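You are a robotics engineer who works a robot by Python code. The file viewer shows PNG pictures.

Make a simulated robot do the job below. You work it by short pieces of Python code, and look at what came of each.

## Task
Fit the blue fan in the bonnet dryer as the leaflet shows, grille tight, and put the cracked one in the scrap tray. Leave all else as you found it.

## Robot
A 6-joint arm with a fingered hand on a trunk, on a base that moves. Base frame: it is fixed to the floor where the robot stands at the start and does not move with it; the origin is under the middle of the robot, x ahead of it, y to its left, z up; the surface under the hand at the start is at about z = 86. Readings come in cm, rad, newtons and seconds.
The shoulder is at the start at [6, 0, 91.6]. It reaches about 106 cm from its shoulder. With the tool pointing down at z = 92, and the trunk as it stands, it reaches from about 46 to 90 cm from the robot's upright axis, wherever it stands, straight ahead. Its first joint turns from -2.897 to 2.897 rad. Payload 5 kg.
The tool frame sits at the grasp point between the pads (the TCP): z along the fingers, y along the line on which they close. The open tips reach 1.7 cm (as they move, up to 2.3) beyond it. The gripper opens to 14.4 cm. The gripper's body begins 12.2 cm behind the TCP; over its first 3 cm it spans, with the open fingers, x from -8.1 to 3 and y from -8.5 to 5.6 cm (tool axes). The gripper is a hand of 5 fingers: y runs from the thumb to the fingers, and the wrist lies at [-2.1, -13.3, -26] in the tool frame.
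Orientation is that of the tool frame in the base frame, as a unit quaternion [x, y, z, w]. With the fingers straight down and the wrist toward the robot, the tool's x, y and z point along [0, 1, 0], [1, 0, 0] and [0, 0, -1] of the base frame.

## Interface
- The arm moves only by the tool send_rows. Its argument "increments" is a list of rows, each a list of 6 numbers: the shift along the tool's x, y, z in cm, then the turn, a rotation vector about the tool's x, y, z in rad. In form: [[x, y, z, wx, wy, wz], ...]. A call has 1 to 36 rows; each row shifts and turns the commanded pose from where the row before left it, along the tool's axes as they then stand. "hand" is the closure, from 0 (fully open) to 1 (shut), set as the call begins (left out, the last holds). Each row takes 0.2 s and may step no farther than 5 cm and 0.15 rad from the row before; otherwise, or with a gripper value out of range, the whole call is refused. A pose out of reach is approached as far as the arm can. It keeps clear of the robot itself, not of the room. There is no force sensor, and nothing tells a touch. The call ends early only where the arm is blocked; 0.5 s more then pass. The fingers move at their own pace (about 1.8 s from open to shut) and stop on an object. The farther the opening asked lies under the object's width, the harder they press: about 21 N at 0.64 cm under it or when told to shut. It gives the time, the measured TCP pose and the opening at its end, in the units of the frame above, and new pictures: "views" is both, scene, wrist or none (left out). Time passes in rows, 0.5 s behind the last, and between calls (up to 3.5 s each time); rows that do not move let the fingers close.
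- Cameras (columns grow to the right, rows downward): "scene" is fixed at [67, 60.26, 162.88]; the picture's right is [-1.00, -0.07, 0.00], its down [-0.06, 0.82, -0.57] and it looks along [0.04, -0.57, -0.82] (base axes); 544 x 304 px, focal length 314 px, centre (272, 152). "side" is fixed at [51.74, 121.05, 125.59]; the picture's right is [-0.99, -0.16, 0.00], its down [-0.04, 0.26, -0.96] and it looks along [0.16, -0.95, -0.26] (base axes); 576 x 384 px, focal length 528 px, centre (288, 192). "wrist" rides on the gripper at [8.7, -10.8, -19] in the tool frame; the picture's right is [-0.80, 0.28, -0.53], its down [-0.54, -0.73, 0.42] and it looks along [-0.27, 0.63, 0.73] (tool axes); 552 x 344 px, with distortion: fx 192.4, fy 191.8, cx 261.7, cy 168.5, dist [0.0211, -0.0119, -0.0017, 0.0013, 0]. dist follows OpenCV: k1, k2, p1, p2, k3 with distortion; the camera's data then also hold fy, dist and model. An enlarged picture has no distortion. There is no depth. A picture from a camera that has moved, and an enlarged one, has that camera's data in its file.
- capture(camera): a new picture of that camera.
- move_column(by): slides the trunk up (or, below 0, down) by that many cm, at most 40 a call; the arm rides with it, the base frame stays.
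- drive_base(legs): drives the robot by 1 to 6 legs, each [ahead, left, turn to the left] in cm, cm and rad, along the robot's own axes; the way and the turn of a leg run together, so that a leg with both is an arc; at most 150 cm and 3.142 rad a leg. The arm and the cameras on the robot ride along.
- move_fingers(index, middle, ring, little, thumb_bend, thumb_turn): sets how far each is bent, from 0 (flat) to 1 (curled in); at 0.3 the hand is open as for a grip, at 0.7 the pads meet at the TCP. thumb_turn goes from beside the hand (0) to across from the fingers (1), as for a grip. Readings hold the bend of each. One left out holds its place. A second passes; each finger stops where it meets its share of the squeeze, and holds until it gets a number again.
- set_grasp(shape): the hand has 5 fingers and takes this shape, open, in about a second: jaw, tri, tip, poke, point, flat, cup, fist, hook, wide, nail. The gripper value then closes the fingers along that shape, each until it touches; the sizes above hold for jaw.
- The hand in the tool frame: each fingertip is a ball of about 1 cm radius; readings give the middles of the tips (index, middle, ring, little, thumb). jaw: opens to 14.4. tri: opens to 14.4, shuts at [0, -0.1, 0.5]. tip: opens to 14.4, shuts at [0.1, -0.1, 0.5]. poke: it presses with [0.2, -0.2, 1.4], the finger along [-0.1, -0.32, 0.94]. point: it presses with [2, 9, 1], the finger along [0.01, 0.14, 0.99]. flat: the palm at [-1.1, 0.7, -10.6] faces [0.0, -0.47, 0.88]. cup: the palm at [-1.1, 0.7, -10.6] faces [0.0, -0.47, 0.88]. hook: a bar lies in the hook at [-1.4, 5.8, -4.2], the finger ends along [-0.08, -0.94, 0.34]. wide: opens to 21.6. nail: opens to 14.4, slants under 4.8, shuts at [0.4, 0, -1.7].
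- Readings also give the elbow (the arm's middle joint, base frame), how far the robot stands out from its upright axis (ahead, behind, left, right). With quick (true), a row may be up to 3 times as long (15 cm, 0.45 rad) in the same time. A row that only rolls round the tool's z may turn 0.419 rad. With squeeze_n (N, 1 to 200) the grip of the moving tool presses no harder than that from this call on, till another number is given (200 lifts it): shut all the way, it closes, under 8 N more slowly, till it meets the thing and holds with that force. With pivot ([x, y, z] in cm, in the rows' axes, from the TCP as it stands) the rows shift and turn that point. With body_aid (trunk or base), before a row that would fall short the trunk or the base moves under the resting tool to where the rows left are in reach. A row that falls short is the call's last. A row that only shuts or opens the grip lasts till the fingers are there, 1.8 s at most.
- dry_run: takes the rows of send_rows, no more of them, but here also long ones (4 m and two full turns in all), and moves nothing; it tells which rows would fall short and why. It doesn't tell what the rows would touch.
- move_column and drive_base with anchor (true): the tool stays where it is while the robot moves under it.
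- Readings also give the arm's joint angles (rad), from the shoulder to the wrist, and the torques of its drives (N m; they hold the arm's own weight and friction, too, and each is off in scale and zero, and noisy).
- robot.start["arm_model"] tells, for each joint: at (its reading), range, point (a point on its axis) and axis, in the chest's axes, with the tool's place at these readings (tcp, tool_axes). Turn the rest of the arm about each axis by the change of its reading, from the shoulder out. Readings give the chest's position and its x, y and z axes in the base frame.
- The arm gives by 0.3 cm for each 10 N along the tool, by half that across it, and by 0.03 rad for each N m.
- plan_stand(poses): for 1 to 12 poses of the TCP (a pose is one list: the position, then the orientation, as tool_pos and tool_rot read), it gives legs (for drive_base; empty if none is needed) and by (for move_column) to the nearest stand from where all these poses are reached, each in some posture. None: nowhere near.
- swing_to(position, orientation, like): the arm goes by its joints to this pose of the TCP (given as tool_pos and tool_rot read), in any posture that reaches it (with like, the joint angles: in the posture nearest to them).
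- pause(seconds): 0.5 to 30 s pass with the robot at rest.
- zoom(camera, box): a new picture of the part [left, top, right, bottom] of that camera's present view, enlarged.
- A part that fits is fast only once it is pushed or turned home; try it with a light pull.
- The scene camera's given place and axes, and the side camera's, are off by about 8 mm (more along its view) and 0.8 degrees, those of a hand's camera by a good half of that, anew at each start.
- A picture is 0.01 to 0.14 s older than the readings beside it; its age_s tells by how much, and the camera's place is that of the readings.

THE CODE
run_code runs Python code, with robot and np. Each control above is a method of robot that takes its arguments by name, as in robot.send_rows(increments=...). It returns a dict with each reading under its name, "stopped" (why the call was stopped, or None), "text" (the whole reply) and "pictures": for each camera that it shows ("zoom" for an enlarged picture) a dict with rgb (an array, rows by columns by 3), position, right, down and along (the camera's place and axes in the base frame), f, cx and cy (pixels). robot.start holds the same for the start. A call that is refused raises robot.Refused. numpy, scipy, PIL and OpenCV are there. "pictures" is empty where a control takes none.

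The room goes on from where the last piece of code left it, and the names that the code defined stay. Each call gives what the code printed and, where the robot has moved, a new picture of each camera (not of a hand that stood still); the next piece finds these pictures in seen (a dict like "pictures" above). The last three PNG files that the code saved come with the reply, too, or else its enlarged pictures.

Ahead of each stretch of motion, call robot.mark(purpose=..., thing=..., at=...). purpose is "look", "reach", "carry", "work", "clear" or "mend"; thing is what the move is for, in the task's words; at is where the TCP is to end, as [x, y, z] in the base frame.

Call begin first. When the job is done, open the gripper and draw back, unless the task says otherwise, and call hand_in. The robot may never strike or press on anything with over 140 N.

Request:
begin()

```text
The code runs in /workdir/runs/start0.
clock: 0.0
tool_pos: [52.18, -13.14, 105.35]
tool_rot: [0.707, 0.707, 0.0, 0.0]
width: 14.38
shape: jaw
bend: [0.3, 0.3, 0.3, 0.3, 0.3, 0.97]
fingertips: [[0.92, 8.1, 0.48], [-1.69, 8.22, 0.52], [-3.89, 8.34, 0.0], [-6.11, 7.93, -2.61], [-0.04, -8.33, 0.36]]
joint angles: [0.436, -0.243, 0.0, 1.798, -0.019, 1.185, -0.846]
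joint torques: [-0.01, -16.97, 0.35, -21.51, 0.91, -2.15, 0.26]
elbow: [1.72, 1.81, 126.95]
trunk travel left (down, up): [-32.5, 26.5]
robot x, y, heading: [0.29, -0.17, 0.003]
stands out: [63.0, 31.9, 31.9, 31.9]
chest position: [-0.0, 0.01, 91.6]
chest axes: [[1.0, 0.0, -0.0004], [0.0, 1.0, -0.0001], [0.0004, 0.0001, 1.0]]
at 0 s; pictures: scene, wrist, side
```

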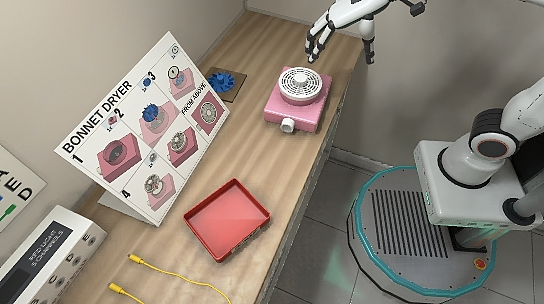

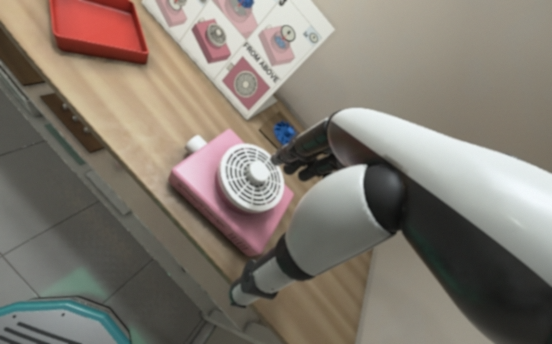

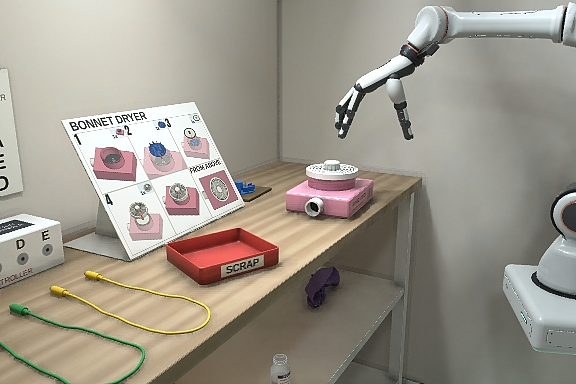

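```python
from PIL import Image
import os
print(os.getcwd())
def z(cam, box, name=None):
    r = robot.zoom(camera=cam, box=box)
    p = r['pictures']['zoom']
    if name: Image.fromarray(p['rgb']).save(name)
    print(p['rgb'].shape, {k:v for k,v in p.items() if k!='rgb'})
    return p
a=z('scene',[50,25,235,230],'l1.png')
b=z('side',[60,95,250,265],'l2.png')
c=z('scene',[245,50,345,145],'l3.png')
print(robot.start.keys())
print(robot.start['arm_model'])
```

```text
/workdir/runs/start0
(304, 544, 3) {'position': array([ 67.  ,  60.26, 162.88]), 'right': array([-0.9977, -0.0677,  0.    ]), 'down': array([-0.0556,  0.8191, -0.571 ]), 'along': array([ 0.0387, -0.5697, -0.821 ]), 'f': 465.2, 'cx': 403.4, 'cy': 188.3, 'age_s': 0.027}
(384, 576, 3) {'position': array([ 51.74, 121.05, 125.59]), 'right': array([-0.9866, -0.1631,  0.    ]), 'down': array([-0.043 ,  0.2603, -0.9646]), 'along': array([ 0.1573, -0.9517, -0.2638]), 'f': 1191.6, 'cx': 588.4, 'cy': 219.1, 'age_s': 0.028}
(304, 544, 3) {'position': array([ 67.  ,  60.26, 162.88]), 'right': array([-0.9977, -0.0677,  0.    ]), 'down': array([-0.0556,  0.8191, -0.571 ]), 'along': array([ 0.0387, -0.5697, -0.821 ]), 'f': 1003.8, 'cx': 198.4, 'cy': 326.4, 'age_s': 0.027}
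dict_keys(['stopped', 'text', 'clock', 'tool_pos', 'tool_rot', 'width', 'shape', 'bend', 'fingertips', 'joint angles', 'joint torques', 'elbow', 'trunk travel left (down, up)', 'robot x, y, heading', 'stands out', 'chest position', 'chest axes', 'pictures', 'arm_model'])
{'at': [0.43633, -0.24347, 0.0, 1.79821, -0.01972, 1.18455, -0.84701], 'range': [[-2.86234, 2.86234], [-1.46608, 2.05949], [0.0, 0.0], [0.03491, 2.56563], [-2.86234, 2.86234], [-2.86234, 2.86234], [-3.00197, 3.00197]], 'point': [[5.97, -0.01, -17.14], [5.96, -0.01, 0.03], [3.64, 1.07, 10.33], [1.67, 1.98, 35.3], [13.51, -3.54, 39.43], [38.79, -15.33, 39.88], [43.0, -15.33, 34.29]], 'axis': [[0.0004, 0.0001, -1.0], [0.4226, 0.9063, 0.0003], [0.0, 0.0, 0.0], [0.4226, 0.9063, 0.0003], [0.9062, -0.4225, 0.0163], [0.8194, 0.5732, -0.0086], [0.6021, -0.0001, -0.7984]], 'slides': [False, False, False, False, False, False, False], 'tcp': [52.13, -13.2, 13.87], 'tool_axes': [[0.0002, 1.0, 0.0], [1.0, -0.0002, 0.0004], [0.0004, 0.0, -1.0]]}
at 0 s; pictures: l1.png, l2.png, l3.png
```

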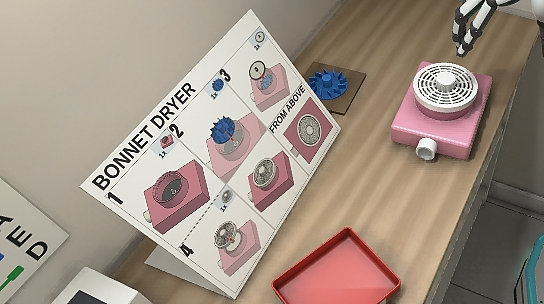

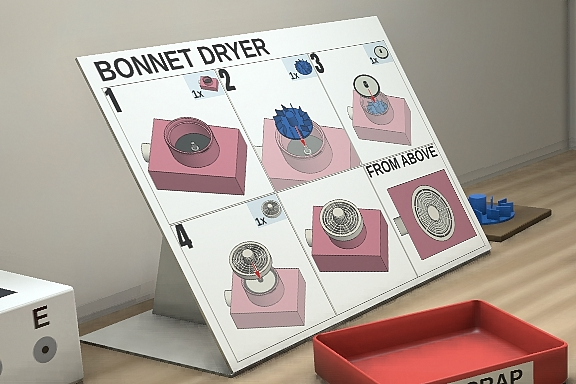

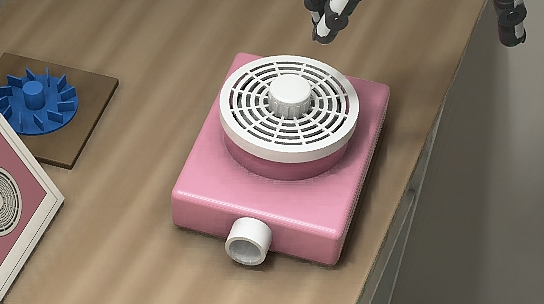

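```python
a=z('side',[80,125,150,190],'l1.png')
b=z('side',[130,118,200,183],'l2.png')
c=z('side',[160,105,230,170],'l3.png')
```

```text
(384, 576, 3) {'position': array([ 51.74, 121.05, 125.59]), 'right': array([-0.9866, -0.1631,  0.    ]), 'down': array([-0.043 ,  0.2603, -0.9646]), 'along': array([ 0.1573, -0.9517, -0.2638]), 'f': 3116.4, 'cx': 1310.0, 'cy': 395.8, 'age_s': 0.028}
(384, 576, 3) {'position': array([ 51.74, 121.05, 125.59]), 'right': array([-0.9866, -0.1631,  0.    ]), 'down': array([-0.043 ,  0.2603, -0.9646]), 'along': array([ 0.1573, -0.9517, -0.2638]), 'f': 3116.4, 'cx': 1014.6, 'cy': 437.2, 'age_s': 0.028}
(384, 576, 3) {'position': array([ 51.74, 121.05, 125.59]), 'right': array([-0.9866, -0.1631,  0.    ]), 'down': array([-0.043 ,  0.2603, -0.9646]), 'along': array([ 0.1573, -0.9517, -0.2638]), 'f': 3116.4, 'cx': 837.4, 'cy': 514.0, 'age_s': 0.028}
at 0 s; pictures: l1.png, l2.png, l3.png
```

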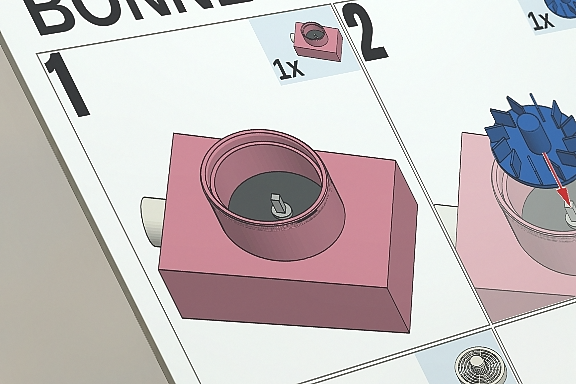

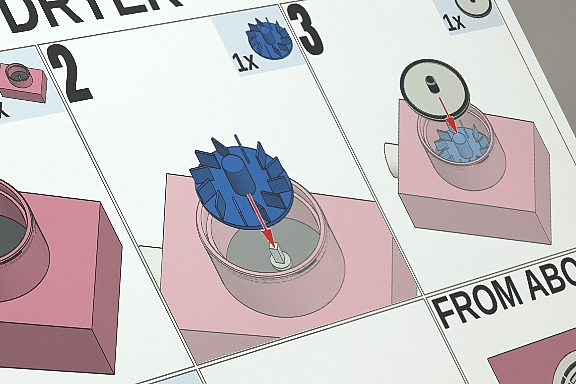

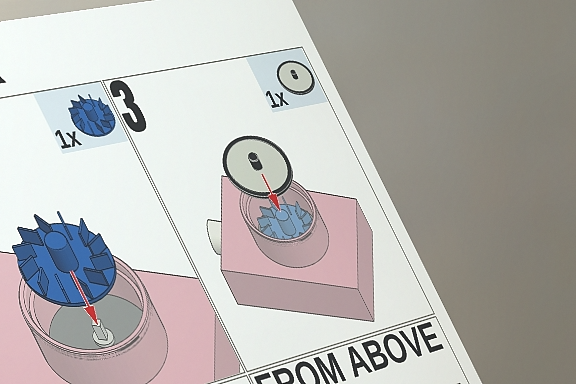

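```python
a=z('side',[105,178,180,248],'l1.png')
b=z('side',[155,165,225,230],'l2.png')
c=z('side',[185,155,255,220],'l3.png')
```

```text
(384, 576, 3) {'position': array([ 51.74, 121.05, 125.59]), 'right': array([-0.9866, -0.1631,  0.    ]), 'down': array([-0.043 ,  0.2603, -0.9646]), 'along': array([ 0.1573, -0.9517, -0.2638]), 'f': 2893.8, 'cx': 1086.2, 'cy': 76.8, 'age_s': 0.028}
(384, 576, 3) {'position': array([ 51.74, 121.05, 125.59]), 'right': array([-0.9866, -0.1631,  0.    ]), 'down': array([-0.043 ,  0.2603, -0.9646]), 'along': array([ 0.1573, -0.9517, -0.2638]), 'f': 3116.4, 'cx': 867.0, 'cy': 159.5, 'age_s': 0.028}
(384, 576, 3) {'position': array([ 51.74, 121.05, 125.59]), 'right': array([-0.9866, -0.1631,  0.    ]), 'down': array([-0.043 ,  0.2603, -0.9646]), 'along': array([ 0.1573, -0.9517, -0.2638]), 'f': 3116.4, 'cx': 689.7, 'cy': 218.6, 'age_s': 0.028}
at 0 s; pictures: l1.png, l2.png, l3.png
```

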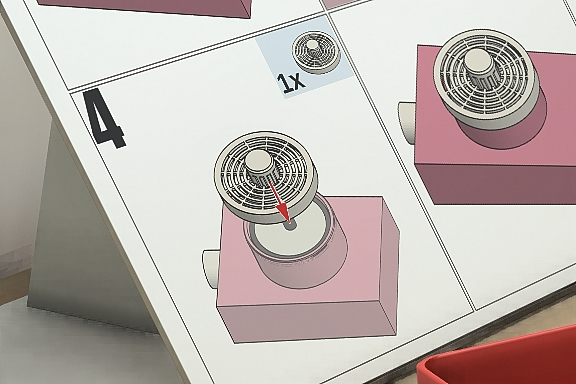

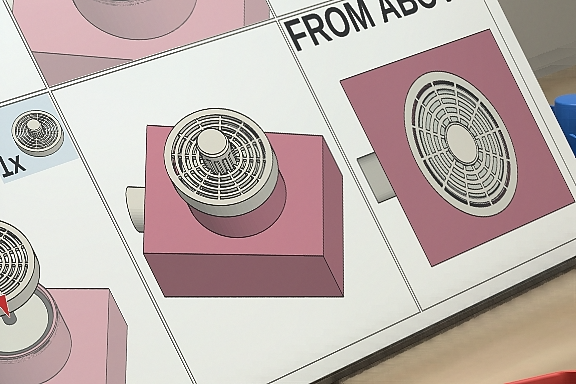

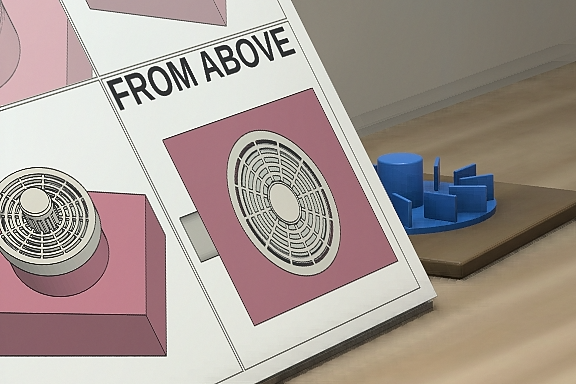

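```python
S1=z('side',[280,150,385,225],'l1.png')
C1=z('scene',[255,62,345,112],'l2.png')
C2=z('scene',[180,58,270,108],'l3.png')
```

```text
(384, 576, 3) {'position': array([ 51.74, 121.05, 125.59]), 'right': array([-0.9866, -0.1631,  0.    ]), 'down': array([-0.043 ,  0.2603, -0.9646]), 'along': array([ 0.1573, -0.9517, -0.2638]), 'f': 2700.9, 'cx': 60.2, 'cy': 215.0, 'age_s': 0.028}
(304, 544, 3) {'position': array([ 67.  ,  60.26, 162.88]), 'right': array([-0.9977, -0.0677,  0.    ]), 'down': array([-0.0556,  0.8191, -0.571 ]), 'along': array([ 0.0387, -0.5697, -0.821 ]), 'f': 1896.0, 'cx': 102.8, 'cy': 544.9, 'age_s': 0.027}
(304, 544, 3) {'position': array([ 67.  ,  60.26, 162.88]), 'right': array([-0.9977, -0.0677,  0.    ]), 'down': array([-0.0556,  0.8191, -0.571 ]), 'along': array([ 0.0387, -0.5697, -0.821 ]), 'f': 1896.0, 'cx': 556.1, 'cy': 569.1, 'age_s': 0.027}
at 0 s; pictures: l1.png, l2.png, l3.png
```

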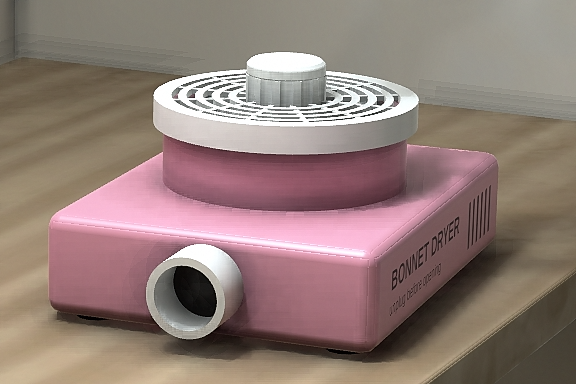

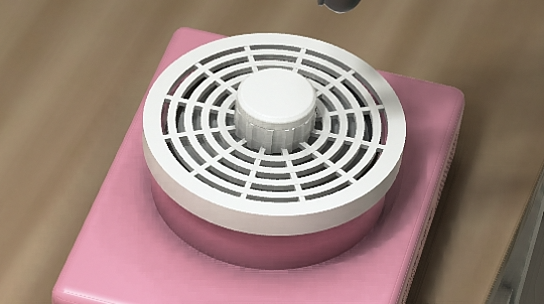

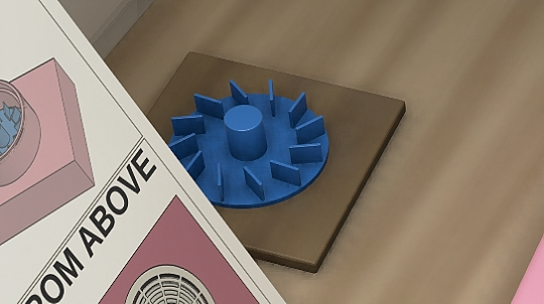

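```python
a=z('scene',[85,130,145,185],'l1.png')
b=z('scene',[130,95,185,150],'l2.png')
W1=z('wrist',[160,110,330,260],'l3.png')
```

```text
(304, 544, 3) {'position': array([ 67.  ,  60.26, 162.88]), 'right': array([-0.9977, -0.0677,  0.    ]), 'down': array([-0.0556,  0.8191, -0.571 ]), 'along': array([ 0.0387, -0.5697, -0.821 ]), 'f': 1733.8, 'cx': 1139.8, 'cy': 121.6, 'age_s': 0.027}
(304, 544, 3) {'position': array([ 67.  ,  60.26, 162.88]), 'right': array([-0.9977, -0.0677,  0.    ]), 'down': array([-0.0556,  0.8191, -0.571 ]), 'along': array([ 0.0387, -0.5697, -0.821 ]), 'f': 1733.8, 'cx': 904.9, 'cy': 315.1, 'age_s': 0.027}
(347, 552, 3) {'position': array([ 41.45,  -4.31, 124.55]), 'right': array([ 0.284 , -0.7964,  0.534 ]), 'down': array([-0.727 , -0.542 , -0.4216]), 'along': array([ 0.6252, -0.2685, -0.7328]), 'f': 444.3, 'cx': 314.4, 'cy': 134.9, 'age_s': 0.024}
at 0 s; pictures: l1.png, l2.png, l3.png
```

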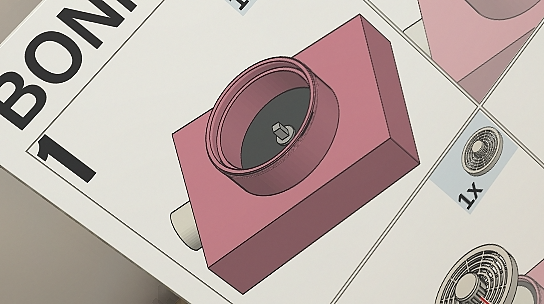

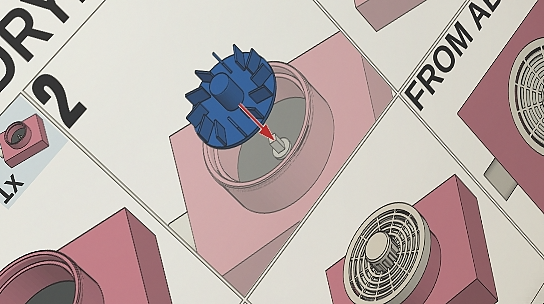

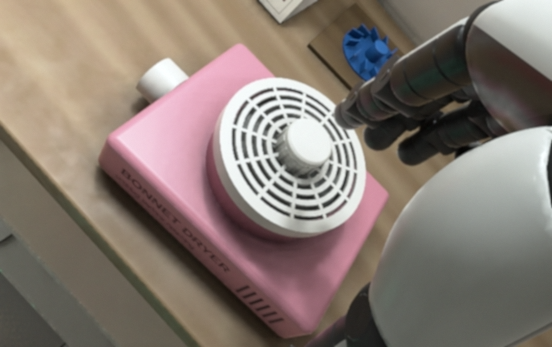

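```python
a=z('scene',[190,0,400,140],'l1.png')
b=z('side',[220,120,460,280],'l2.png')
c=z('wrist',[100,60,420,344],'l3.png')
```

```text
(304, 544, 3) {'position': array([ 67.  ,  60.26, 162.88]), 'right': array([-0.9977, -0.0677,  0.    ]), 'down': array([-0.0556,  0.8191, -0.571 ]), 'along': array([ 0.0387, -0.5697, -0.821 ]), 'f': 681.1, 'cx': 222.1, 'cy': 330.1, 'age_s': 0.027}
(384, 576, 3) {'position': array([ 51.74, 121.05, 125.59]), 'right': array([-0.9866, -0.1631,  0.    ]), 'down': array([-0.043 ,  0.2603, -0.9646]), 'along': array([ 0.1573, -0.9517, -0.2638]), 'f': 1266.0, 'cx': 163.2, 'cy': 172.8, 'age_s': 0.028}
(347, 552, 3) {'position': array([ 41.45,  -4.31, 124.55]), 'right': array([ 0.284 , -0.7964,  0.534 ]), 'down': array([-0.727 , -0.542 , -0.4216]), 'along': array([ 0.6252, -0.2685, -0.7328]), 'f': 234.2, 'cx': 278.9, 'cy': 131.3, 'age_s': 0.024}
at 0 s; pictures: l1.png, l2.png, l3.png
```

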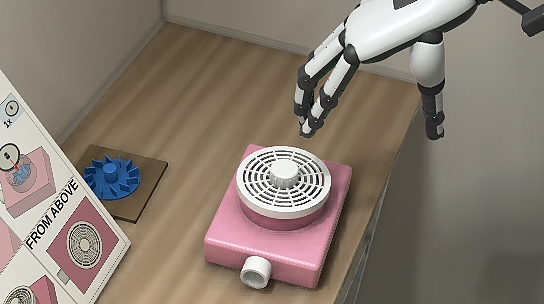

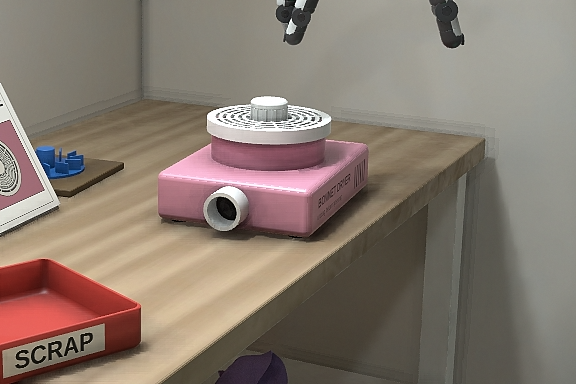

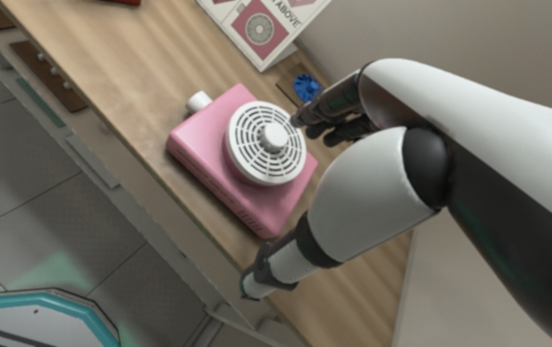

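```python
from scipy.spatial.transform import Rotation as Rot
import cv2
np.set_printoptions(precision=3, suppress=True, linewidth=160)
def ray(p,u,v):
    d=np.array(p['along'])+np.array(p['right'])*(u-p['cx'])/p['f']+np.array(p['down'])*(v-p['cy'])/p['f']
    return np.array(p['position'],float), d/np.linalg.norm(d)
def proj(p,X):
    d=np.array(X,float)-np.array(p['position'])
    zc=d@np.array(p['along'])
    return np.stack([p['cx']+p['f']*(d@np.array(p['right']))/zc, p['cy']+p['f']*(d@np.array(p['down']))/zc],-1)
def onz(p,u,v,zz):
    o,d=ray(p,u,v); return o+d*(zz-o[2])/d[2]
def tri(*rs):
    A=np.zeros((3,3));b=np.zeros(3)
    for o,d in rs:
        M=np.eye(3)-np.outer(d,d);A+=M;b+=M@o
    X=np.linalg.solve(A,b)
    return X,[round(float(np.linalg.norm(np.cross(X-o,d))),2) for o,d in rs]
print('knob',tri(ray(S1,286,62),ray(C1,275.5,94),ray(W1,308,143)))
print('knob sc-side',tri(ray(S1,286,62),ray(C1,275.5,94)))
print('knob sc-wr',tri(ray(W1,308,143),ray(C1,275.5,94)))
print('knob side-wr',tri(ray(W1,308,143),ray(S1,286,62)))
F1=z('side',[215,165,280,210],'l1.png')
H1=z('side',[325,85,425,150],'l2.png')
H2=z('scene',[290,10,390,70],'l3.png')
print(robot.start['pictures']['wrist'].keys())
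```

```text
knob (array([ 63.03 , -13.9  ,  97.084]), [0.72, 0.25, 0.58])
knob sc-side (array([ 62.825, -14.432,  96.59 ]), [0.41, 0.41])
knob sc-wr (array([ 63.383, -13.856,  97.254]), [0.24, 0.24])
knob side-wr (array([ 62.85 , -13.868,  97.214]), [0.63, 0.63])
(384, 576, 3) {'position': array([ 51.74, 121.05, 125.59]), 'right': array([-0.987, -0.163,  0.   ]), 'down': array([-0.043,  0.26 , -0.965]), 'along': array([ 0.157, -0.952, -0.264]), 'f': 4501.5, 'cx': 633.6, 'cy': 230.4, 'age_s': 0.028}
(384, 576, 3) {'position': array([ 51.74, 121.05, 125.59]), 'right': array([-0.987, -0.163,  0.   ]), 'down': array([-0.043,  0.26 , -0.965]), 'along': array([ 0.157, -0.952, -0.264]), 'f': 3038.5, 'cx': -213.1, 'cy': 621.1, 'age_s': 0.028}
(304, 544, 3) {'position': array([ 67.  ,  60.26, 162.88]), 'right': array([-0.998, -0.068,  0.   ]), 'down': array([-0.056,  0.819, -0.571]), 'along': array([ 0.039, -0.57 , -0.821]), 'f': 1589.3, 'cx': -72.5, 'cy': 719.5, 'age_s': 0.027}
dict_keys(['position', 'right', 'down', 'along', 'f', 'cx', 'cy', 'fy', 'dist', 'model', 'age_s', 'rgb'])
at 0 s; pictures: l1.png, l2.png, l3.png
```

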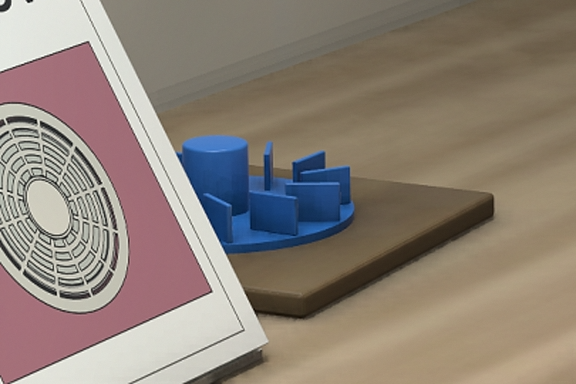

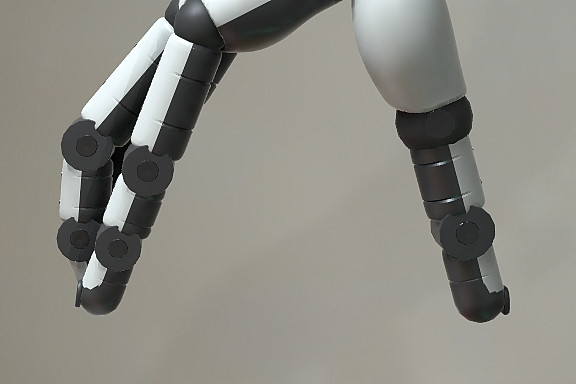

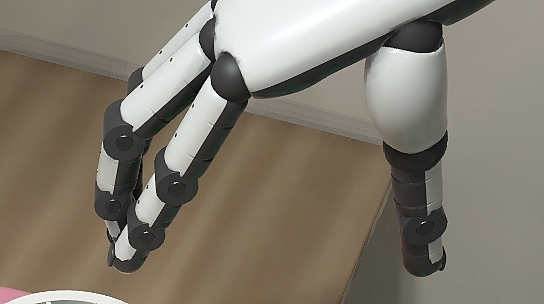

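```python
def tips(r):
    R=Rot.from_quat(r['tool_rot']); return np.array(r['tool_pos'])+R.apply(np.array(r['fingertips']))
T0=tips(robot.start); print(T0)
print(proj(H1,T0)); print(proj(H2,T0)); print(proj(W1,T0))
W2=z('wrist',[200,120,340,330],'l3.png'); print(proj(W2,T0))
print('idx',tri(ray(H1,102,293),ray(H2,129,257)))
print('th',tri(ray(H1,478,299),ray(H2,420,259)))
print('fan hub',tri(ray(F1,215.5,143),ray(C2,243,117)))
print('mat corner',tri(ray(F1,494,193),ray(C2,405,101)),tri(ray(F1,303,297),ray(C2,318,264)))
```

```text
[[ 60.28 -12.22 104.87]
 [ 60.4  -14.83 104.83]
 [ 60.52 -17.03 105.35]
 [ 60.11 -19.25 107.96]
 [ 43.85 -13.18 104.99]]
[[ 89.535 278.447]
 [ 90.806 270.357]
 [ 91.748 251.629]
 [105.475 188.187]
 [470.349 281.876]]
[[135.649 255.731]
 [133.134 226.18 ]
 [131.767 193.916]
 [143.658 130.753]
 [431.73  255.802]]
[[332.257 117.561]
 [363.668 138.548]
 [394.373 151.898]
 [447.501 159.258]
 [248.559 410.745]]
(347, 552, 3) {'position': array([ 41.45,  -4.31, 124.55]), 'right': array([ 0.284, -0.796,  0.534]), 'down': array([-0.727, -0.542, -0.422]), 'along': array([ 0.625, -0.269, -0.733]), 'f': 317.8, 'cx': 262.5, 'cy': 80.0, 'age_s': 0.024}
[[275.273  67.598]
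 [297.741  82.61 ]
 [319.703  92.158]
 [357.705  97.423]
 [215.405 277.307]]
idx (array([ 60.165, -13.355, 103.969]), [0.39, 0.39])
th (array([ 43.744, -14.352, 103.939]), [0.36, 0.36])
fan hub (array([ 90.12 , -21.835,  88.387]), [0.46, 0.46])
mat corner (array([ 81.548, -26.892,  85.664]), [0.45, 0.45]) (array([ 84.969, -13.199,  85.679]), [0.35, 0.35])
at 0 s; pictures: l3.png
```

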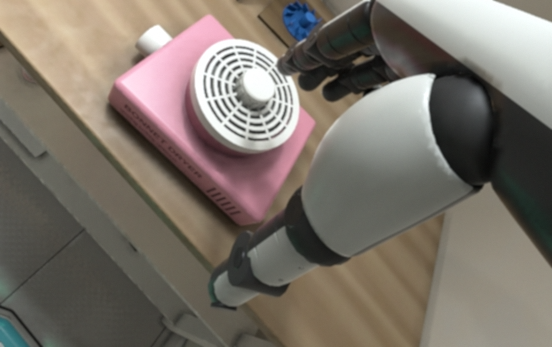

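```python
A1=z('scene',[150,20,250,120],'l1.png')
A2=z('side',[150,95,270,215],'l2.png')
A3=z('wrist',[200,0,350,150],'l3.png')
```

```text
(304, 544, 3) {'position': array([ 67.  ,  60.26, 162.88]), 'right': array([-0.998, -0.068,  0.   ]), 'down': array([-0.056,  0.819, -0.571]), 'along': array([ 0.039, -0.57 , -0.821]), 'f': 953.6, 'cx': 490.9, 'cy': 401.3, 'age_s': 0.027}
(384, 576, 3) {'position': array([ 51.74, 121.05, 125.59]), 'right': array([-0.987, -0.163,  0.   ]), 'down': array([-0.043,  0.26 , -0.965]), 'along': array([ 0.157, -0.952, -0.264]), 'f': 1688.1, 'cx': 537.6, 'cy': 310.4, 'age_s': 0.028}
(347, 552, 3) {'position': array([ 41.45,  -4.31, 124.55]), 'right': array([ 0.284, -0.796,  0.534]), 'down': array([-0.727, -0.542, -0.422]), 'along': array([ 0.625, -0.269, -0.733]), 'f': 449.3, 'cx': 245.4, 'cy': 389.4, 'age_s': 0.024}
at 0 s; pictures: l1.png, l2.png, l3.png
```

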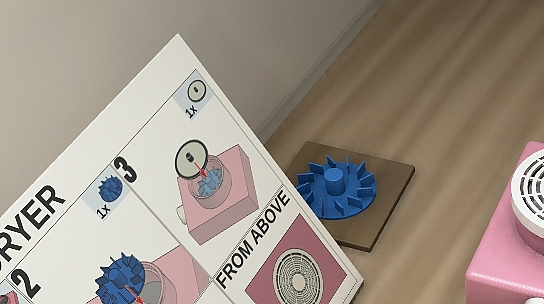

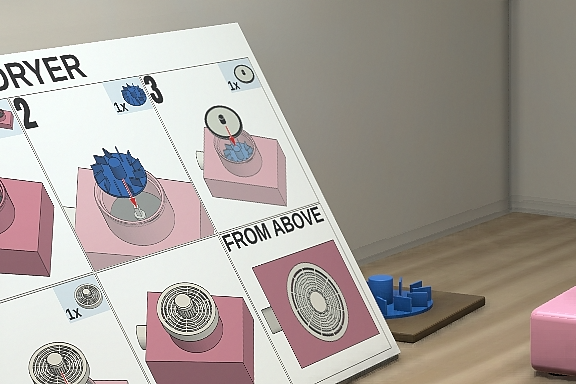

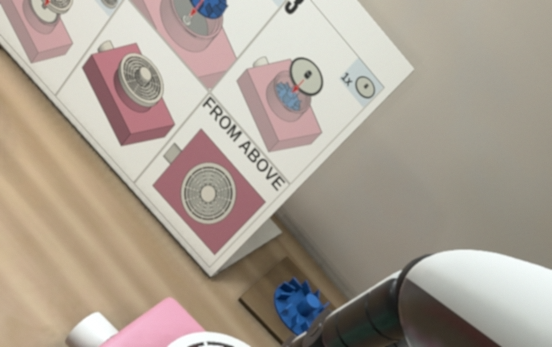

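```python
B1=z('scene',[140,170,290,270],'l1.png')
B2=z('side',[120,205,290,300],'l2.png')
B3=z('wrist',[40,0,170,80],'l3.png')
```

```text
(304, 544, 3) {'position': array([ 67.  ,  60.26, 162.88]), 'right': array([-0.998, -0.068,  0.   ]), 'down': array([-0.056,  0.819, -0.571]), 'along': array([ 0.039, -0.57 , -0.821]), 'f': 953.6, 'cx': 445.3, 'cy': -54.7, 'age_s': 0.027}
(384, 576, 3) {'position': array([ 51.74, 121.05, 125.59]), 'right': array([-0.987, -0.163,  0.   ]), 'down': array([-0.043,  0.26 , -0.965]), 'along': array([ 0.157, -0.952, -0.264]), 'f': 1787.3, 'cx': 569.2, 'cy': -13.0, 'age_s': 0.028}
(347, 552, 3) {'position': array([ 41.45,  -4.31, 124.55]), 'right': array([ 0.284, -0.796,  0.534]), 'down': array([-0.727, -0.542, -0.422]), 'along': array([ 0.625, -0.269, -0.733]), 'f': 796.3, 'cx': 928.4, 'cy': 706.5, 'age_s': 0.024}
at 0 s; pictures: l1.png, l2.png, l3.png
```

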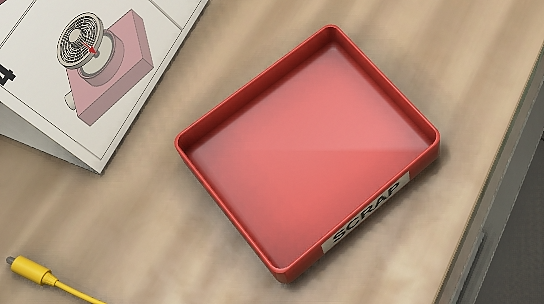

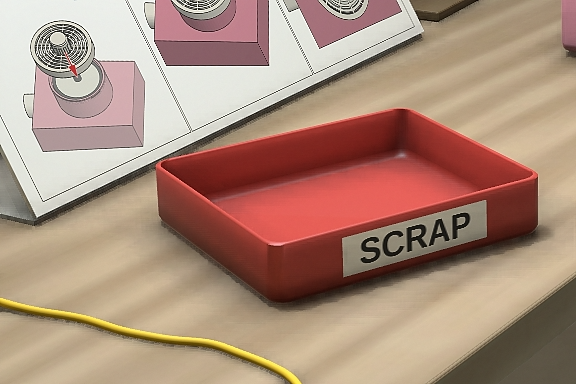

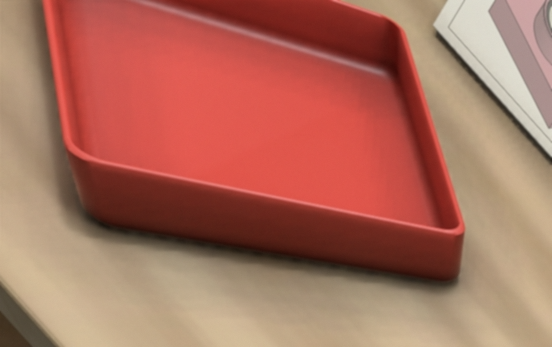

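```python
from PIL import ImageDraw
def draw(p,pts,name,rad=None,col=(0,255,0)):
    im=Image.fromarray(p['rgb']).convert('RGB'); d=ImageDraw.Draw(im)
    for X in np.atleast_2d(pts):
        u,v=proj(p,X); 
        d.line([u-3,v,u+3,v],fill=col); d.line([u,v-3,u,v+3],fill=col)
        if rad:
            r=rad*p['f']/((X-np.array(p['position']))@np.array(p['along']))
            d.ellipse([u-r,v-r,u+r,v+r],outline=col)
    im.save(name)
W3=z('wrist',[255,135,335,190]); draw(W3,T0,'l1.png',1.0)
W4=z('wrist',[205,260,295,320]); draw(W4,T0,'l2.png',1.0)
print(proj(W3,T0),proj(W4,T0))
```

```text
(347, 552, 3) {'position': array([ 41.45,  -4.31, 124.55]), 'right': array([ 0.284, -0.796,  0.534]), 'down': array([-0.727, -0.542, -0.422]), 'along': array([ 0.625, -0.269, -0.733]), 'f': 1209.4, 'cx': 67.8, 'cy': 210.7, 'age_s': 0.024}
(347, 552, 3) {'position': array([ 41.45,  -4.31, 124.55]), 'right': array([ 0.284, -0.796,  0.534]), 'down': array([-0.727, -0.542, -0.422]), 'along': array([ 0.625, -0.269, -0.733]), 'f': 1114.2, 'cx': 343.9, 'cy': -530.2, 'age_s': 0.024}
[[ 116.407  163.503]
 [ 201.91   220.631]
 [ 285.488  256.969]
 [ 430.106  277.004]
 [-111.421  961.56 ]] [[ 388.681 -573.682]
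 [ 467.454 -521.051]
 [ 544.453 -487.573]
 [ 677.686 -469.115]
 [ 178.787  161.554]]
at 0 s; pictures: l1.png, l2.png
```

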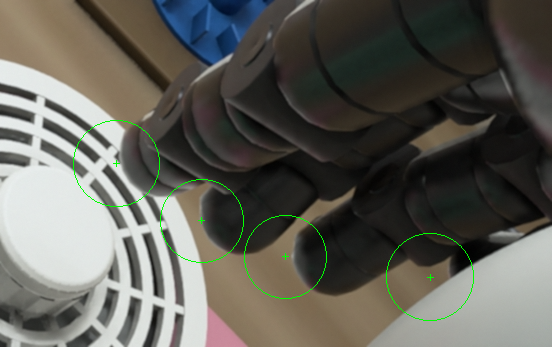

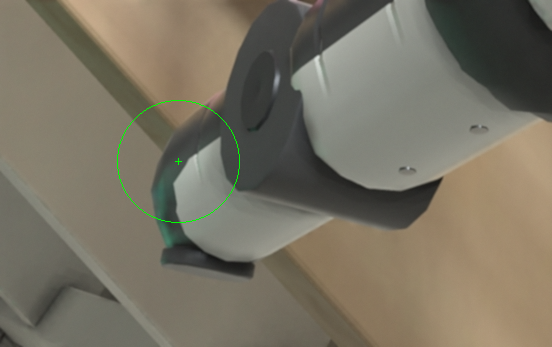

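```python
from scipy.optimize import least_squares
def meta(p,cam):
    q={k:(np.array(v,float) if k in('position','right','down','along') else v) for k,v in p.items()}; q['cam']=cam; return q
for n in 'S1 F1 H1 A2 B2'.split(): globals()[n]=meta(globals()[n],'side')
for n in 'C1 C2 H2 A1 B1'.split(): globals()[n]=meta(globals()[n],'scene')
for n in 'W1 W2 W3 W4 A3 B3'.split(): globals()[n]=meta(globals()[n],'wrist')
CAL={'scene':np.zeros(6),'side':np.zeros(6),'wrist':np.zeros(6)}
def cor(p,cal=None):
    c=(cal or CAL)[p['cam']]
    M=np.stack([p['right'],p['down'],p['along']],1)
    U,_,Vt=np.linalg.svd(M); M=U@Vt
    M2=M@Rot.from_rotvec(c[3:]).as_matrix()
    q=dict(p); q['position']=p['position']+M@c[:3]; q['right'],q['down'],q['along']=M2.T
    return q
KN=[] # (pic,u,v,X,sigma cm)
KN+=[(H1,102,293,T0[0],.12),(H1,478,299,T0[4],.12),(H2,129,257,T0[0],.12),(H2,420,259,T0[4],.12)]
KN+=[(W3,160,155,T0[0],.12),(W3,241,213,T0[1],.12),(W3,332,256,T0[2],.12),(W4,211,190,T0[4],.25)]
UN={'knob':[(S1,286,62,.05),(C1,275.5,94,.05),(W1,308,143,.08)],
'hub':[(F1,215.5,143,.05),(C2,243,117,.05),(A3,312,300,.2)],
'matA':[(F1,494,193,.1),(C2,405,101,.1)],
'matB':[(F1,303,297,.1),(C2,318,264,.1),(A3,239,299,.2)],
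'lTR':[(A1,178,33.5,.1),(A2,237.5,23,.1),(A3,414,68,.15)],
'lBR':[(A1,363,279,.1),(A2,399,350,.1),(A3,211,275,.15)],
'lBL':[(B1,100,172,.1),(B2,36,218,.1),(B3,434,26,.15)],
't1':[(B1,331,26,.2),(B2,402,110,.3),(B3,463,230,.2)],
't2':[(B1,439,138,.2),(B2,536,175,.3),(B3,73,151,.2)],
't3':[(B1,282,274,.2),(B2,275,244,.3)],
't4':[(B1,177,144,.2),(B2,158,163,.3),(B3,398,22,.2)]}
def perr(p,u,v,X):
    zc=(X-p['position'])@p['along']
    return (proj(p,X)-[u,v])*zc/p['f']
def bundle(verbose=True):
    global CAL,PT
    names=list(UN)
    x0=np.concatenate([CAL[c] for c in('scene','side','wrist')]+[tri(*[ray(cor(o[0]),o[1],o[2]) for o in UN[n]])[0] for n in names])
    def res(x):
        cal={'scene':x[0:6],'side':x[6:12],'wrist':x[12:18]}
        r=[x[0:3]/[.6,.6,.9],x[3:6]/.011,x[6:9]/[.6,.6,.9],x[9:12]/.011,x[12:15]/[.4,.4,.5],x[15:18]/.007]
        for p,u,v,X,s in KN: r.append(perr(cor(p,cal),u,v,X)/s)
        for i,n in enumerate(names):
            for p,u,v,s in UN[n]: r.append(perr(cor(p,cal),u,v,x[18+3*i:21+3*i])/s)
        return np.concatenate(r)
    s=least_squares(res,x0,loss='soft_l1',f_scale=2)
    x=s.x; CAL={'scene':x[0:6],'side':x[6:12],'wrist':x[12:18]}
    cov=np.linalg.inv(s.jac.T@s.jac); sd=np.sqrt(np.diag(cov))
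    PT={n:x[18+3*i:21+3*i] for i,n in enumerate(names)}
    if verbose:
        print(CAL); print('res',np.round(s.fun,1))
        for i,n in enumerate(names): print(n,PT[n],sd[18+3*i:21+3*i])
bundle()
def Z(cam,box,name=None):
    p=meta(robot.zoom(camera=cam,box=box)['pictures']['zoom'],cam)
    if name: Image.fromarray(p['rgb']).save(name)
    return p
```

```text
{'scene': array([-0.05 , -0.284, -0.621, -0.005,  0.006, -0.002]), 'side': array([-0.133,  0.123, -0.436,  0.005, -0.002, -0.004]), 'wrist': array([-0.621,  0.082,  0.869, -0.001, -0.008, -0.005])}
res [-0.1 -0.5 -0.7 -0.4  0.5 -0.2 -0.2  0.2 -0.5  0.5 -0.2 -0.3 -1.6  0.2  1.7 -0.2 -1.1 -0.7 -1.   0.1  0.3 -0.3 -0.7 -0.2  0.5 -0.6 -1.   0.4  0.2  0.7 -0.8
 -0.3  0.3 -0.2 -0.1  0.4  0.6  0.3  1.2 -0.8 -0.1 -0.2  0.   0.3  0.4  0.5  0.1 -0.  -0.1  0.   1.   0.3 -0.7  0.   0.3 -0.5  0.2  0.3 -0.3 -0.6 -0.1  0.4
 -0.3 -0.5  0.3  0.3 -0.4 -0.1  0.2  0.4  0.  -0.1  0.5 -0.1 -0.4 -0.4 -0.2 -0.2 -0.6  0.4 -0.  -0.2 -0.1  0.2 -0.1 -0.  -0.2  0.   0.2  0.  -0.5 -1.1 -0.2
  0.4 -0.9  0.2]
knob [ 62.765 -13.198  97.551] [0.088 0.125 0.111]
hub [ 89.784 -20.401  89.37 ] [0.215 0.262 0.23 ]
matA [ 81.264 -25.315  86.769] [0.198 0.37  0.262]
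matB [ 84.696 -12.058  86.56 ] [0.204 0.24  0.232]
lTR [ 99.18  -11.989 112.514] [0.259 0.237 0.214]
lBR [84.902 -7.516 86.576] [0.199 0.213 0.223]
lBL [97.608 32.524 86.25 ] [0.292 0.3   0.306]
t1 [79.693 18.65  89.203] [0.241 0.252 0.275]
t2 [69.234 28.713 89.263] [0.226 0.27  0.28 ]
t3 [80.429 40.638 89.33 ] [0.298 0.372 0.46 ]
t4 [90.955 30.504 89.145] [0.296 0.305 0.317]
at 0 s; pictures: none, as the robot has not moved
```

```python
def circ(c,r,n=72):
    a=np.linspace(0,2*np.pi,n+1); return np.array(c)+np.stack([r*np.cos(a),r*np.sin(a),0*a],1)
def over(p,curves,name,sc=2,pts=None):
    q=cor(p); im=Image.fromarray(p['rgb']).convert('RGB'); im=im.resize((im.width*sc,im.height*sc),Image.BICUBIC); d=ImageDraw.Draw(im)
    cols=[(0,255,0),(255,0,0),(0,200,255),(255,255,0),(255,0,255),(255,128,0)]
    for i,c in enumerate(curves):
        uv=(proj(q,c)+0.5)*sc-0.5
        for a in uv: d.ellipse([a[0]-.8,a[1]-.8,a[0]+.8,a[1]+.8],fill=cols[i%6])
    if pts is not None:
        for X in pts:
            u,v=(proj(q,X)+.5)*sc-.5; r=sc*q['f']/((X-q['position'])@q['along']); d.ellipse([u-r,v-r,u+r,v+r],outline=(0,255,0))
    im.save(name)
kx,ky=62.77,-13.2
cs=[circ([kx,ky,97.5],1.95),circ([kx,ky,95.6],2.0),circ([kx,ky,95.6],6.7),circ([kx,ky,94.0],6.7),circ([kx,ky,91.2],6.15)]
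over(S1,cs,'l1.png'); over(C1,cs,'l2.png'); over(W1,cs,'l3.png')
AM=robot.start['arm_model']
def fk(q,chest=None):
    R=np.eye(3);t=np.zeros(3); P=[]
    for i in range(7):
        a=np.array(AM['axis'][i]);p=np.array(AM['point'][i])
        P.append(R@p+t)
        if np.linalg.norm(a)<.5: continue
        Ri=Rot.from_rotvec(a/np.linalg.norm(a)*(q[i]-AM['at'][i])).as_matrix()
        t=R@(p-Ri@p)+t; R=R@Ri
    c=np.array(chest if chest is not None else [0,0,91.6])
    return R@np.array(AM['tcp'])+t+c, R@np.array(AM['tool_axes']).T, np.array(P)+c
RG=np.array(AM['range'])
def ik(pos,Rm,q0,chest=None):
    idx=[0,1,3,4,5,6]
    def f(x):
        q=np.zeros(7);q[idx]=x;p,R,_=fk(q,chest)
        return np.r_[p-pos,30*Rot.from_matrix(R@Rm.T).as_rotvec()]
    s=least_squares(f,np.array(q0)[idx]); q=np.zeros(7);q[idx]=s.x
    return q,np.linalg.norm(s.fun)
R0=np.array([[0,1,0],[1,0,0],[0,0,-1.]]).T
def Ryaw(psi): # psi: counter-clockwise seen from above
    return Rot.from_euler('z',psi).as_matrix()@R0
for sg in(1,-1):
    q=robot.start['joint angles']
    for d in range(0,271,15):
        q,e=ik(np.array([kx,ky,97.5]),Ryaw(sg*np.radians(d)),q)
        print(sg*d,q,round(e,2),'OUT' if ((q<RG[:,0]-1e-6)|(q>RG[:,1]+1e-6)).any() else '')
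```

```text
0 [ 0.339  0.032  0.     1.716  0.037  0.929 -0.72 ] 0.0 
15 [ 0.398  0.092  0.     1.646  0.188  1.083 -1.15 ] 0.0 
30 [ 0.438  0.175  0.     1.546  0.23   1.287 -1.51 ] 0.0 
45 [ 0.458  0.274  0.     1.419  0.194  1.519 -1.823] 0.0 
60 [ 0.461  0.383  0.     1.271  0.1    1.768 -2.118] 0.0 
75 [ 0.448  0.499  0.     1.102 -0.047  2.038 -2.42 ] 0.0 
90 [ 0.423  0.622  0.     0.913 -0.266  2.348 -2.768] 0.0 
105 [ 0.388  0.755  0.     0.696 -0.674  2.804 -3.29 ] 0.0 OUT
120 [ 0.349  0.744  0.     0.722 -1.095  3.142 -3.852] 1.94 OUT
135 [ 0.303  0.698  0.     0.805 -1.225  3.142 -4.112] 3.99 OUT
150 [ 0.253  0.665  0.     0.863 -1.374  3.142 -4.376] 5.3 OUT
165 [ 0.202  0.645  0.     0.897 -1.536  3.142 -4.644] 5.73 OUT
180 [ 0.153  0.637  0.     0.91  -1.697  3.142 -4.912] 5.23 OUT
195 [ 0.108  0.642  0.     0.899 -1.849  3.142 -5.176] 3.84 OUT
210 [ 0.068  0.658  0.     0.864 -1.983  3.142 -5.434] 1.69 OUT
225 [ 0.035  0.628  0.     0.904 -2.464  3.537 -6.045] 0.0 OUT
240 [ 0.009  0.504  0.     1.094 -2.846  3.938 -6.543] 0.0 OUT
255 [-0.004  0.388  0.     1.264 -3.077  4.236 -6.905] 0.0 OUT
270 [-0.002  0.278  0.     1.414 -3.238  4.503 -7.226] 0.0 OUT
0 [ 0.339  0.032  0.     1.716  0.037  0.929 -0.72 ] 0.0 
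-15 [ 0.265 -0.001  0.     1.751 -0.225  0.868 -0.233] 0.0 
-30 [ 0.187  0.     0.     1.751 -0.527  0.925  0.23 ] 0.0 
-45 [ 0.114  0.034  0.     1.713 -0.78   1.08   0.585] 0.0 
-60 [ 0.056  0.096  0.     1.642 -0.962  1.291  0.829] 0.0 
-75 [ 0.017  0.179  0.     1.541 -1.095  1.528  0.991] 0.0 
-90 [-0.003  0.278  0.     1.413 -1.203  1.78   1.093] 0.0 
-105 [-0.004  0.388  0.     1.263 -1.31   2.047  1.145] 0.0 
-120 [ 0.009  0.504  0.     1.094 -1.448  2.346  1.139] 0.0 
-135 [ 0.035  0.628  0.     0.904 -1.703  2.747  0.999] 0.0 
-150 [ 0.068  0.658  0.     0.864 -1.983  3.142  0.849] 1.69 OUT
-165 [ 0.108  0.642  0.     0.899 -1.849  3.142  1.107] 3.84 OUT
-180 [ 0.153  0.637  0.     0.91  -1.697  3.142  1.371] 5.23 OUT
-195 [ 0.202  0.645  0.     0.897 -1.536  3.142  1.639] 5.73 OUT
-210 [ 0.253  0.665  0.     0.863 -1.374  3.142  1.907] 5.3 OUT
-225 [ 0.303  0.698  0.     0.805 -1.225  3.142  2.171] 3.99 OUT
-240 [ 0.349  0.744  0.     0.722 -1.095  3.142  2.431] 1.94 OUT
-255 [ 0.388  0.755  0.     0.696 -0.674  2.804  2.994] 0.0 
-270 [ 0.423  0.622  0.     0.913 -0.266  2.348  3.515] 0.0 OUT
at 0 s; pictures: l1.png, l2.png, l3.png
```

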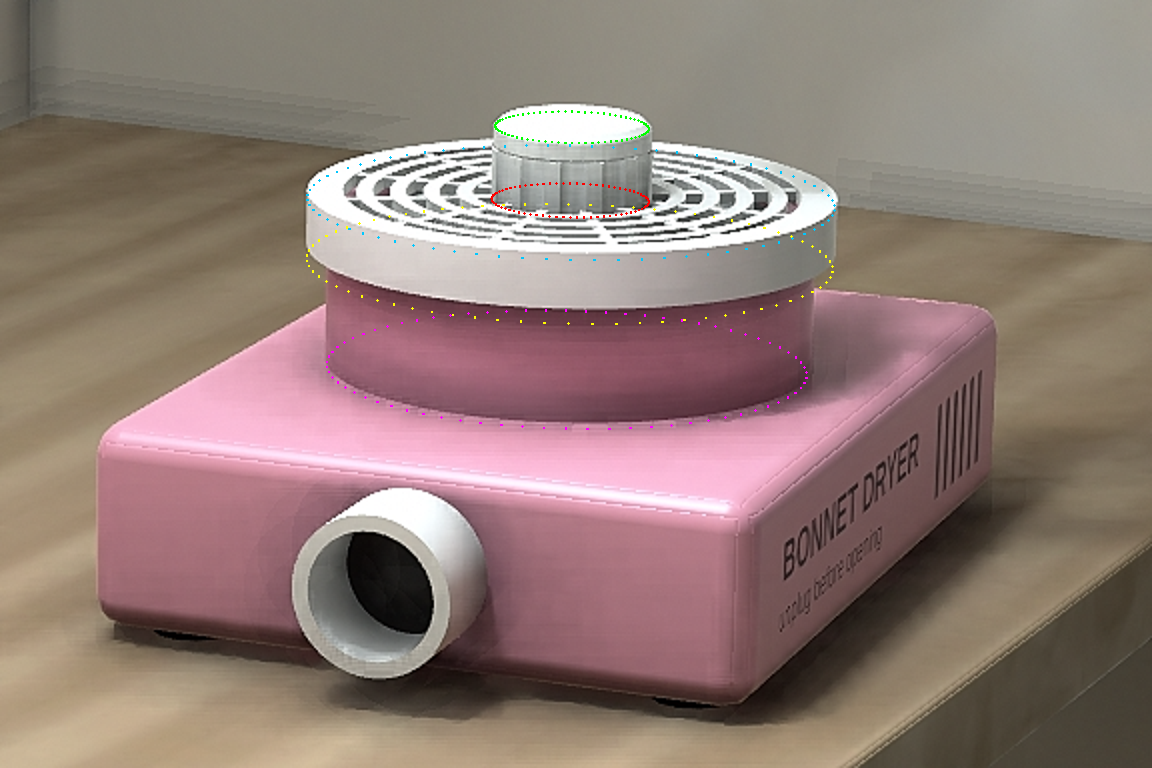

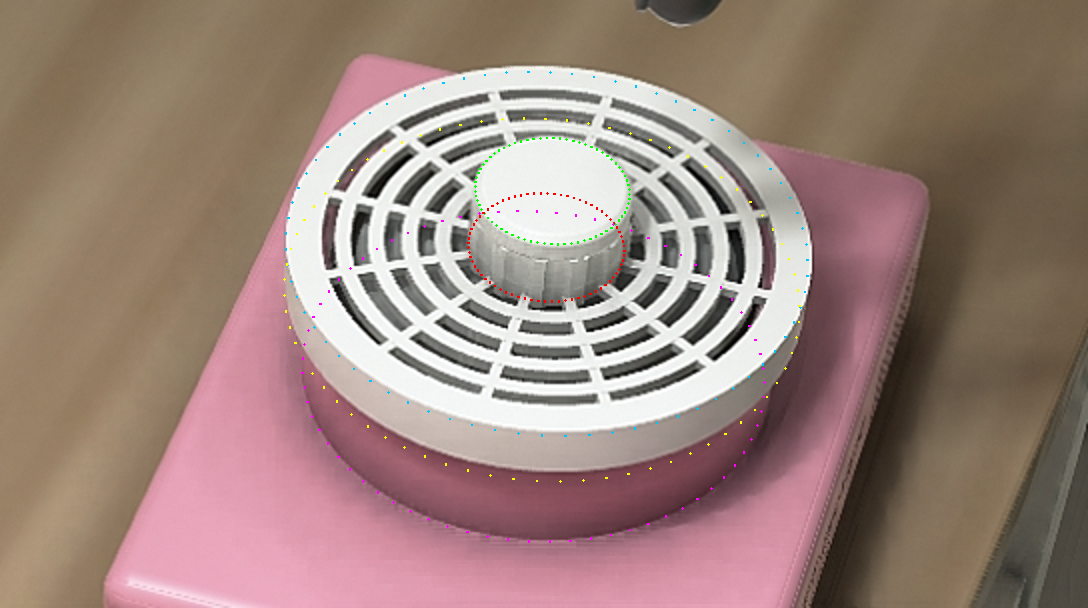

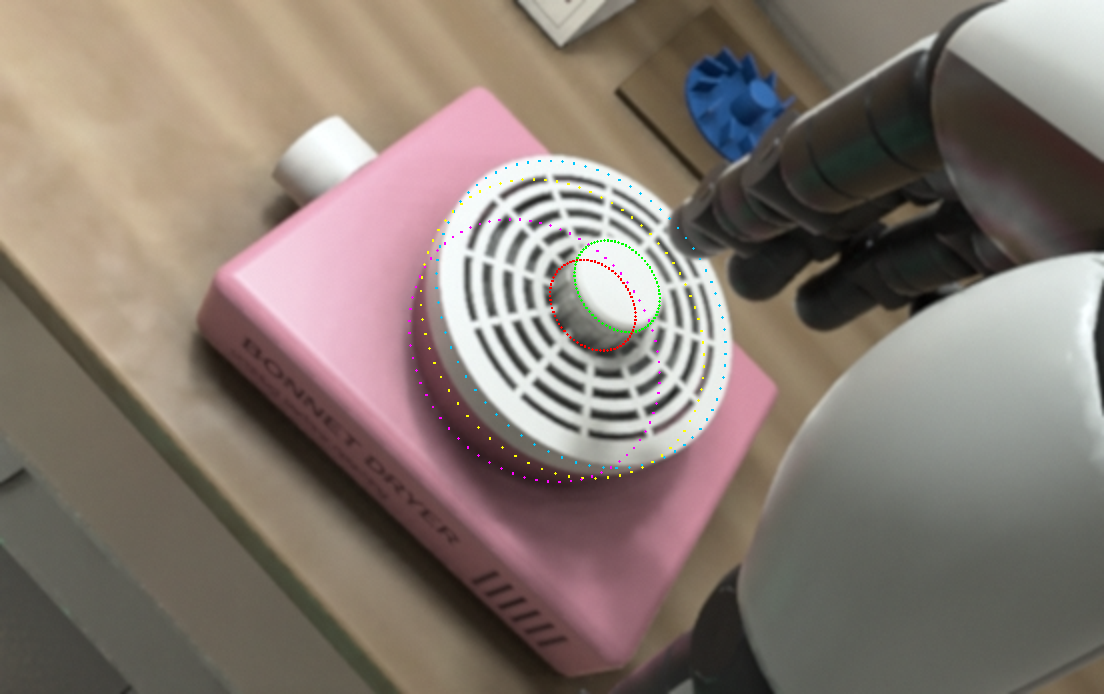

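```python
SC0=meta(robot.start['pictures']['scene'],'scene'); SD0=meta(robot.start['pictures']['side'],'side')
for n,uv in dict(backcorner=(245,10),frontcorner=(362,38),front2=(255,304),wall2=(200,68)).items(): print(n,onz(cor(SC0),*uv,86))
for n,uv in dict(a=(179,26),b=(465,88),c=(52,292)).items(): print(n,onz(cor(C1),*uv,91.3))
def topview(p,zz,x0,x1,y0,y1,ppc=10):
    q=cor(p)
    xs=np.arange(x1,x0,-1/ppc); ys=np.arange(y1,y0,-1/ppc)
    X,Y=np.meshgrid(xs,ys,indexing='ij'); P=np.stack([X,Y,np.full_like(X,zz)],-1)
    uv=proj(q,P).astype(np.float32)
    return cv2.remap(p['rgb'],uv[...,0],uv[...,1],cv2.INTER_CUBIC)
tv=topview(SC0,86,40,115,-70,50,8); im=Image.fromarray(tv); d=ImageDraw.Draw(im)
for x in range(40,116,10): d.line([0,(115-x)*8,960,(115-x)*8],fill=(0,255,0)); d.text((2,(115-x)*8-10),str(x))
for y in range(-70,51,10): d.line([(50-y)*8,0,(50-y)*8,600],fill=(0,255,0)); d.text(((50-y)*8+2,2),str(y))
im.save('l1.png')
CMD={'p':np.array(robot.start['tool_pos'],float),'R':Rot.from_quat(robot.start['tool_rot']).as_matrix()}
def rows_from(poses,p=None,R=None):
    p=CMD['p'] if p is None else p; R=CMD['R'] if R is None else R; out=[]
    for P,Q in poses:
        out.append(list(map(float,np.r_[R.T@(P-p),Rot.from_matrix(R.T@Q).as_rotvec()]))); p,R=P,Q
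    return out
def yaw_of(R): return float(np.arctan2(R[1,1],R[0,1]))
def ease(n):
    t=np.arange(1,n+1)/n; return 0.5*t+0.5*(t*t*(3-2*t))
def seg(p0,y0,p1,y1,n=None,vmax=3.5,wmax=0.115):
    p0=np.array(p0,float);p1=np.array(p1,float)
    if n is None: n=int(max(1,np.ceil(np.linalg.norm(p1-p0)/vmax),np.ceil(abs(y1-y0)/wmax)))
    return [(p0+(p1-p0)*s,Ryaw(y0+(y1-y0)*s)) for s in ease(n)]
K=np.array([62.73,-13.2])
ps=seg(CMD['p'],0,[*K,101.5],np.radians(-110))+seg([*K,101.5],np.radians(-110),[*K,98],np.radians(-110))+seg([*K,98],np.radians(-110),[*K,98],np.radians(75),wmax=.3)
print(len(ps)); print(robot.dry_run(increments=rows_from(ps))['text'])
```

```text
backcorner [ 86.853 -67.01   86.   ]
frontcorner [ 37.787 -50.892  86.   ]
front2 [71.183 48.783 86.   ]
wall2 [ 98.991 -28.412  86.   ]
a [ 67.971 -25.422  91.3  ]
b [ 51.893 -21.442  91.3  ]
c [73.538 -4.692 91.3  ]
29
every row is in reach
fingertips at the last pose, as now bent (base frame): [[64.0, -5.2, 97.6], [66.4, -5.7, 97.5], [68.7, -6.2, 98.1], [70.7, -7.1, 100.7], [60.6, -21.3, 97.8]]
at 0 s; pictures: scene, wrist, side, l1.png
```

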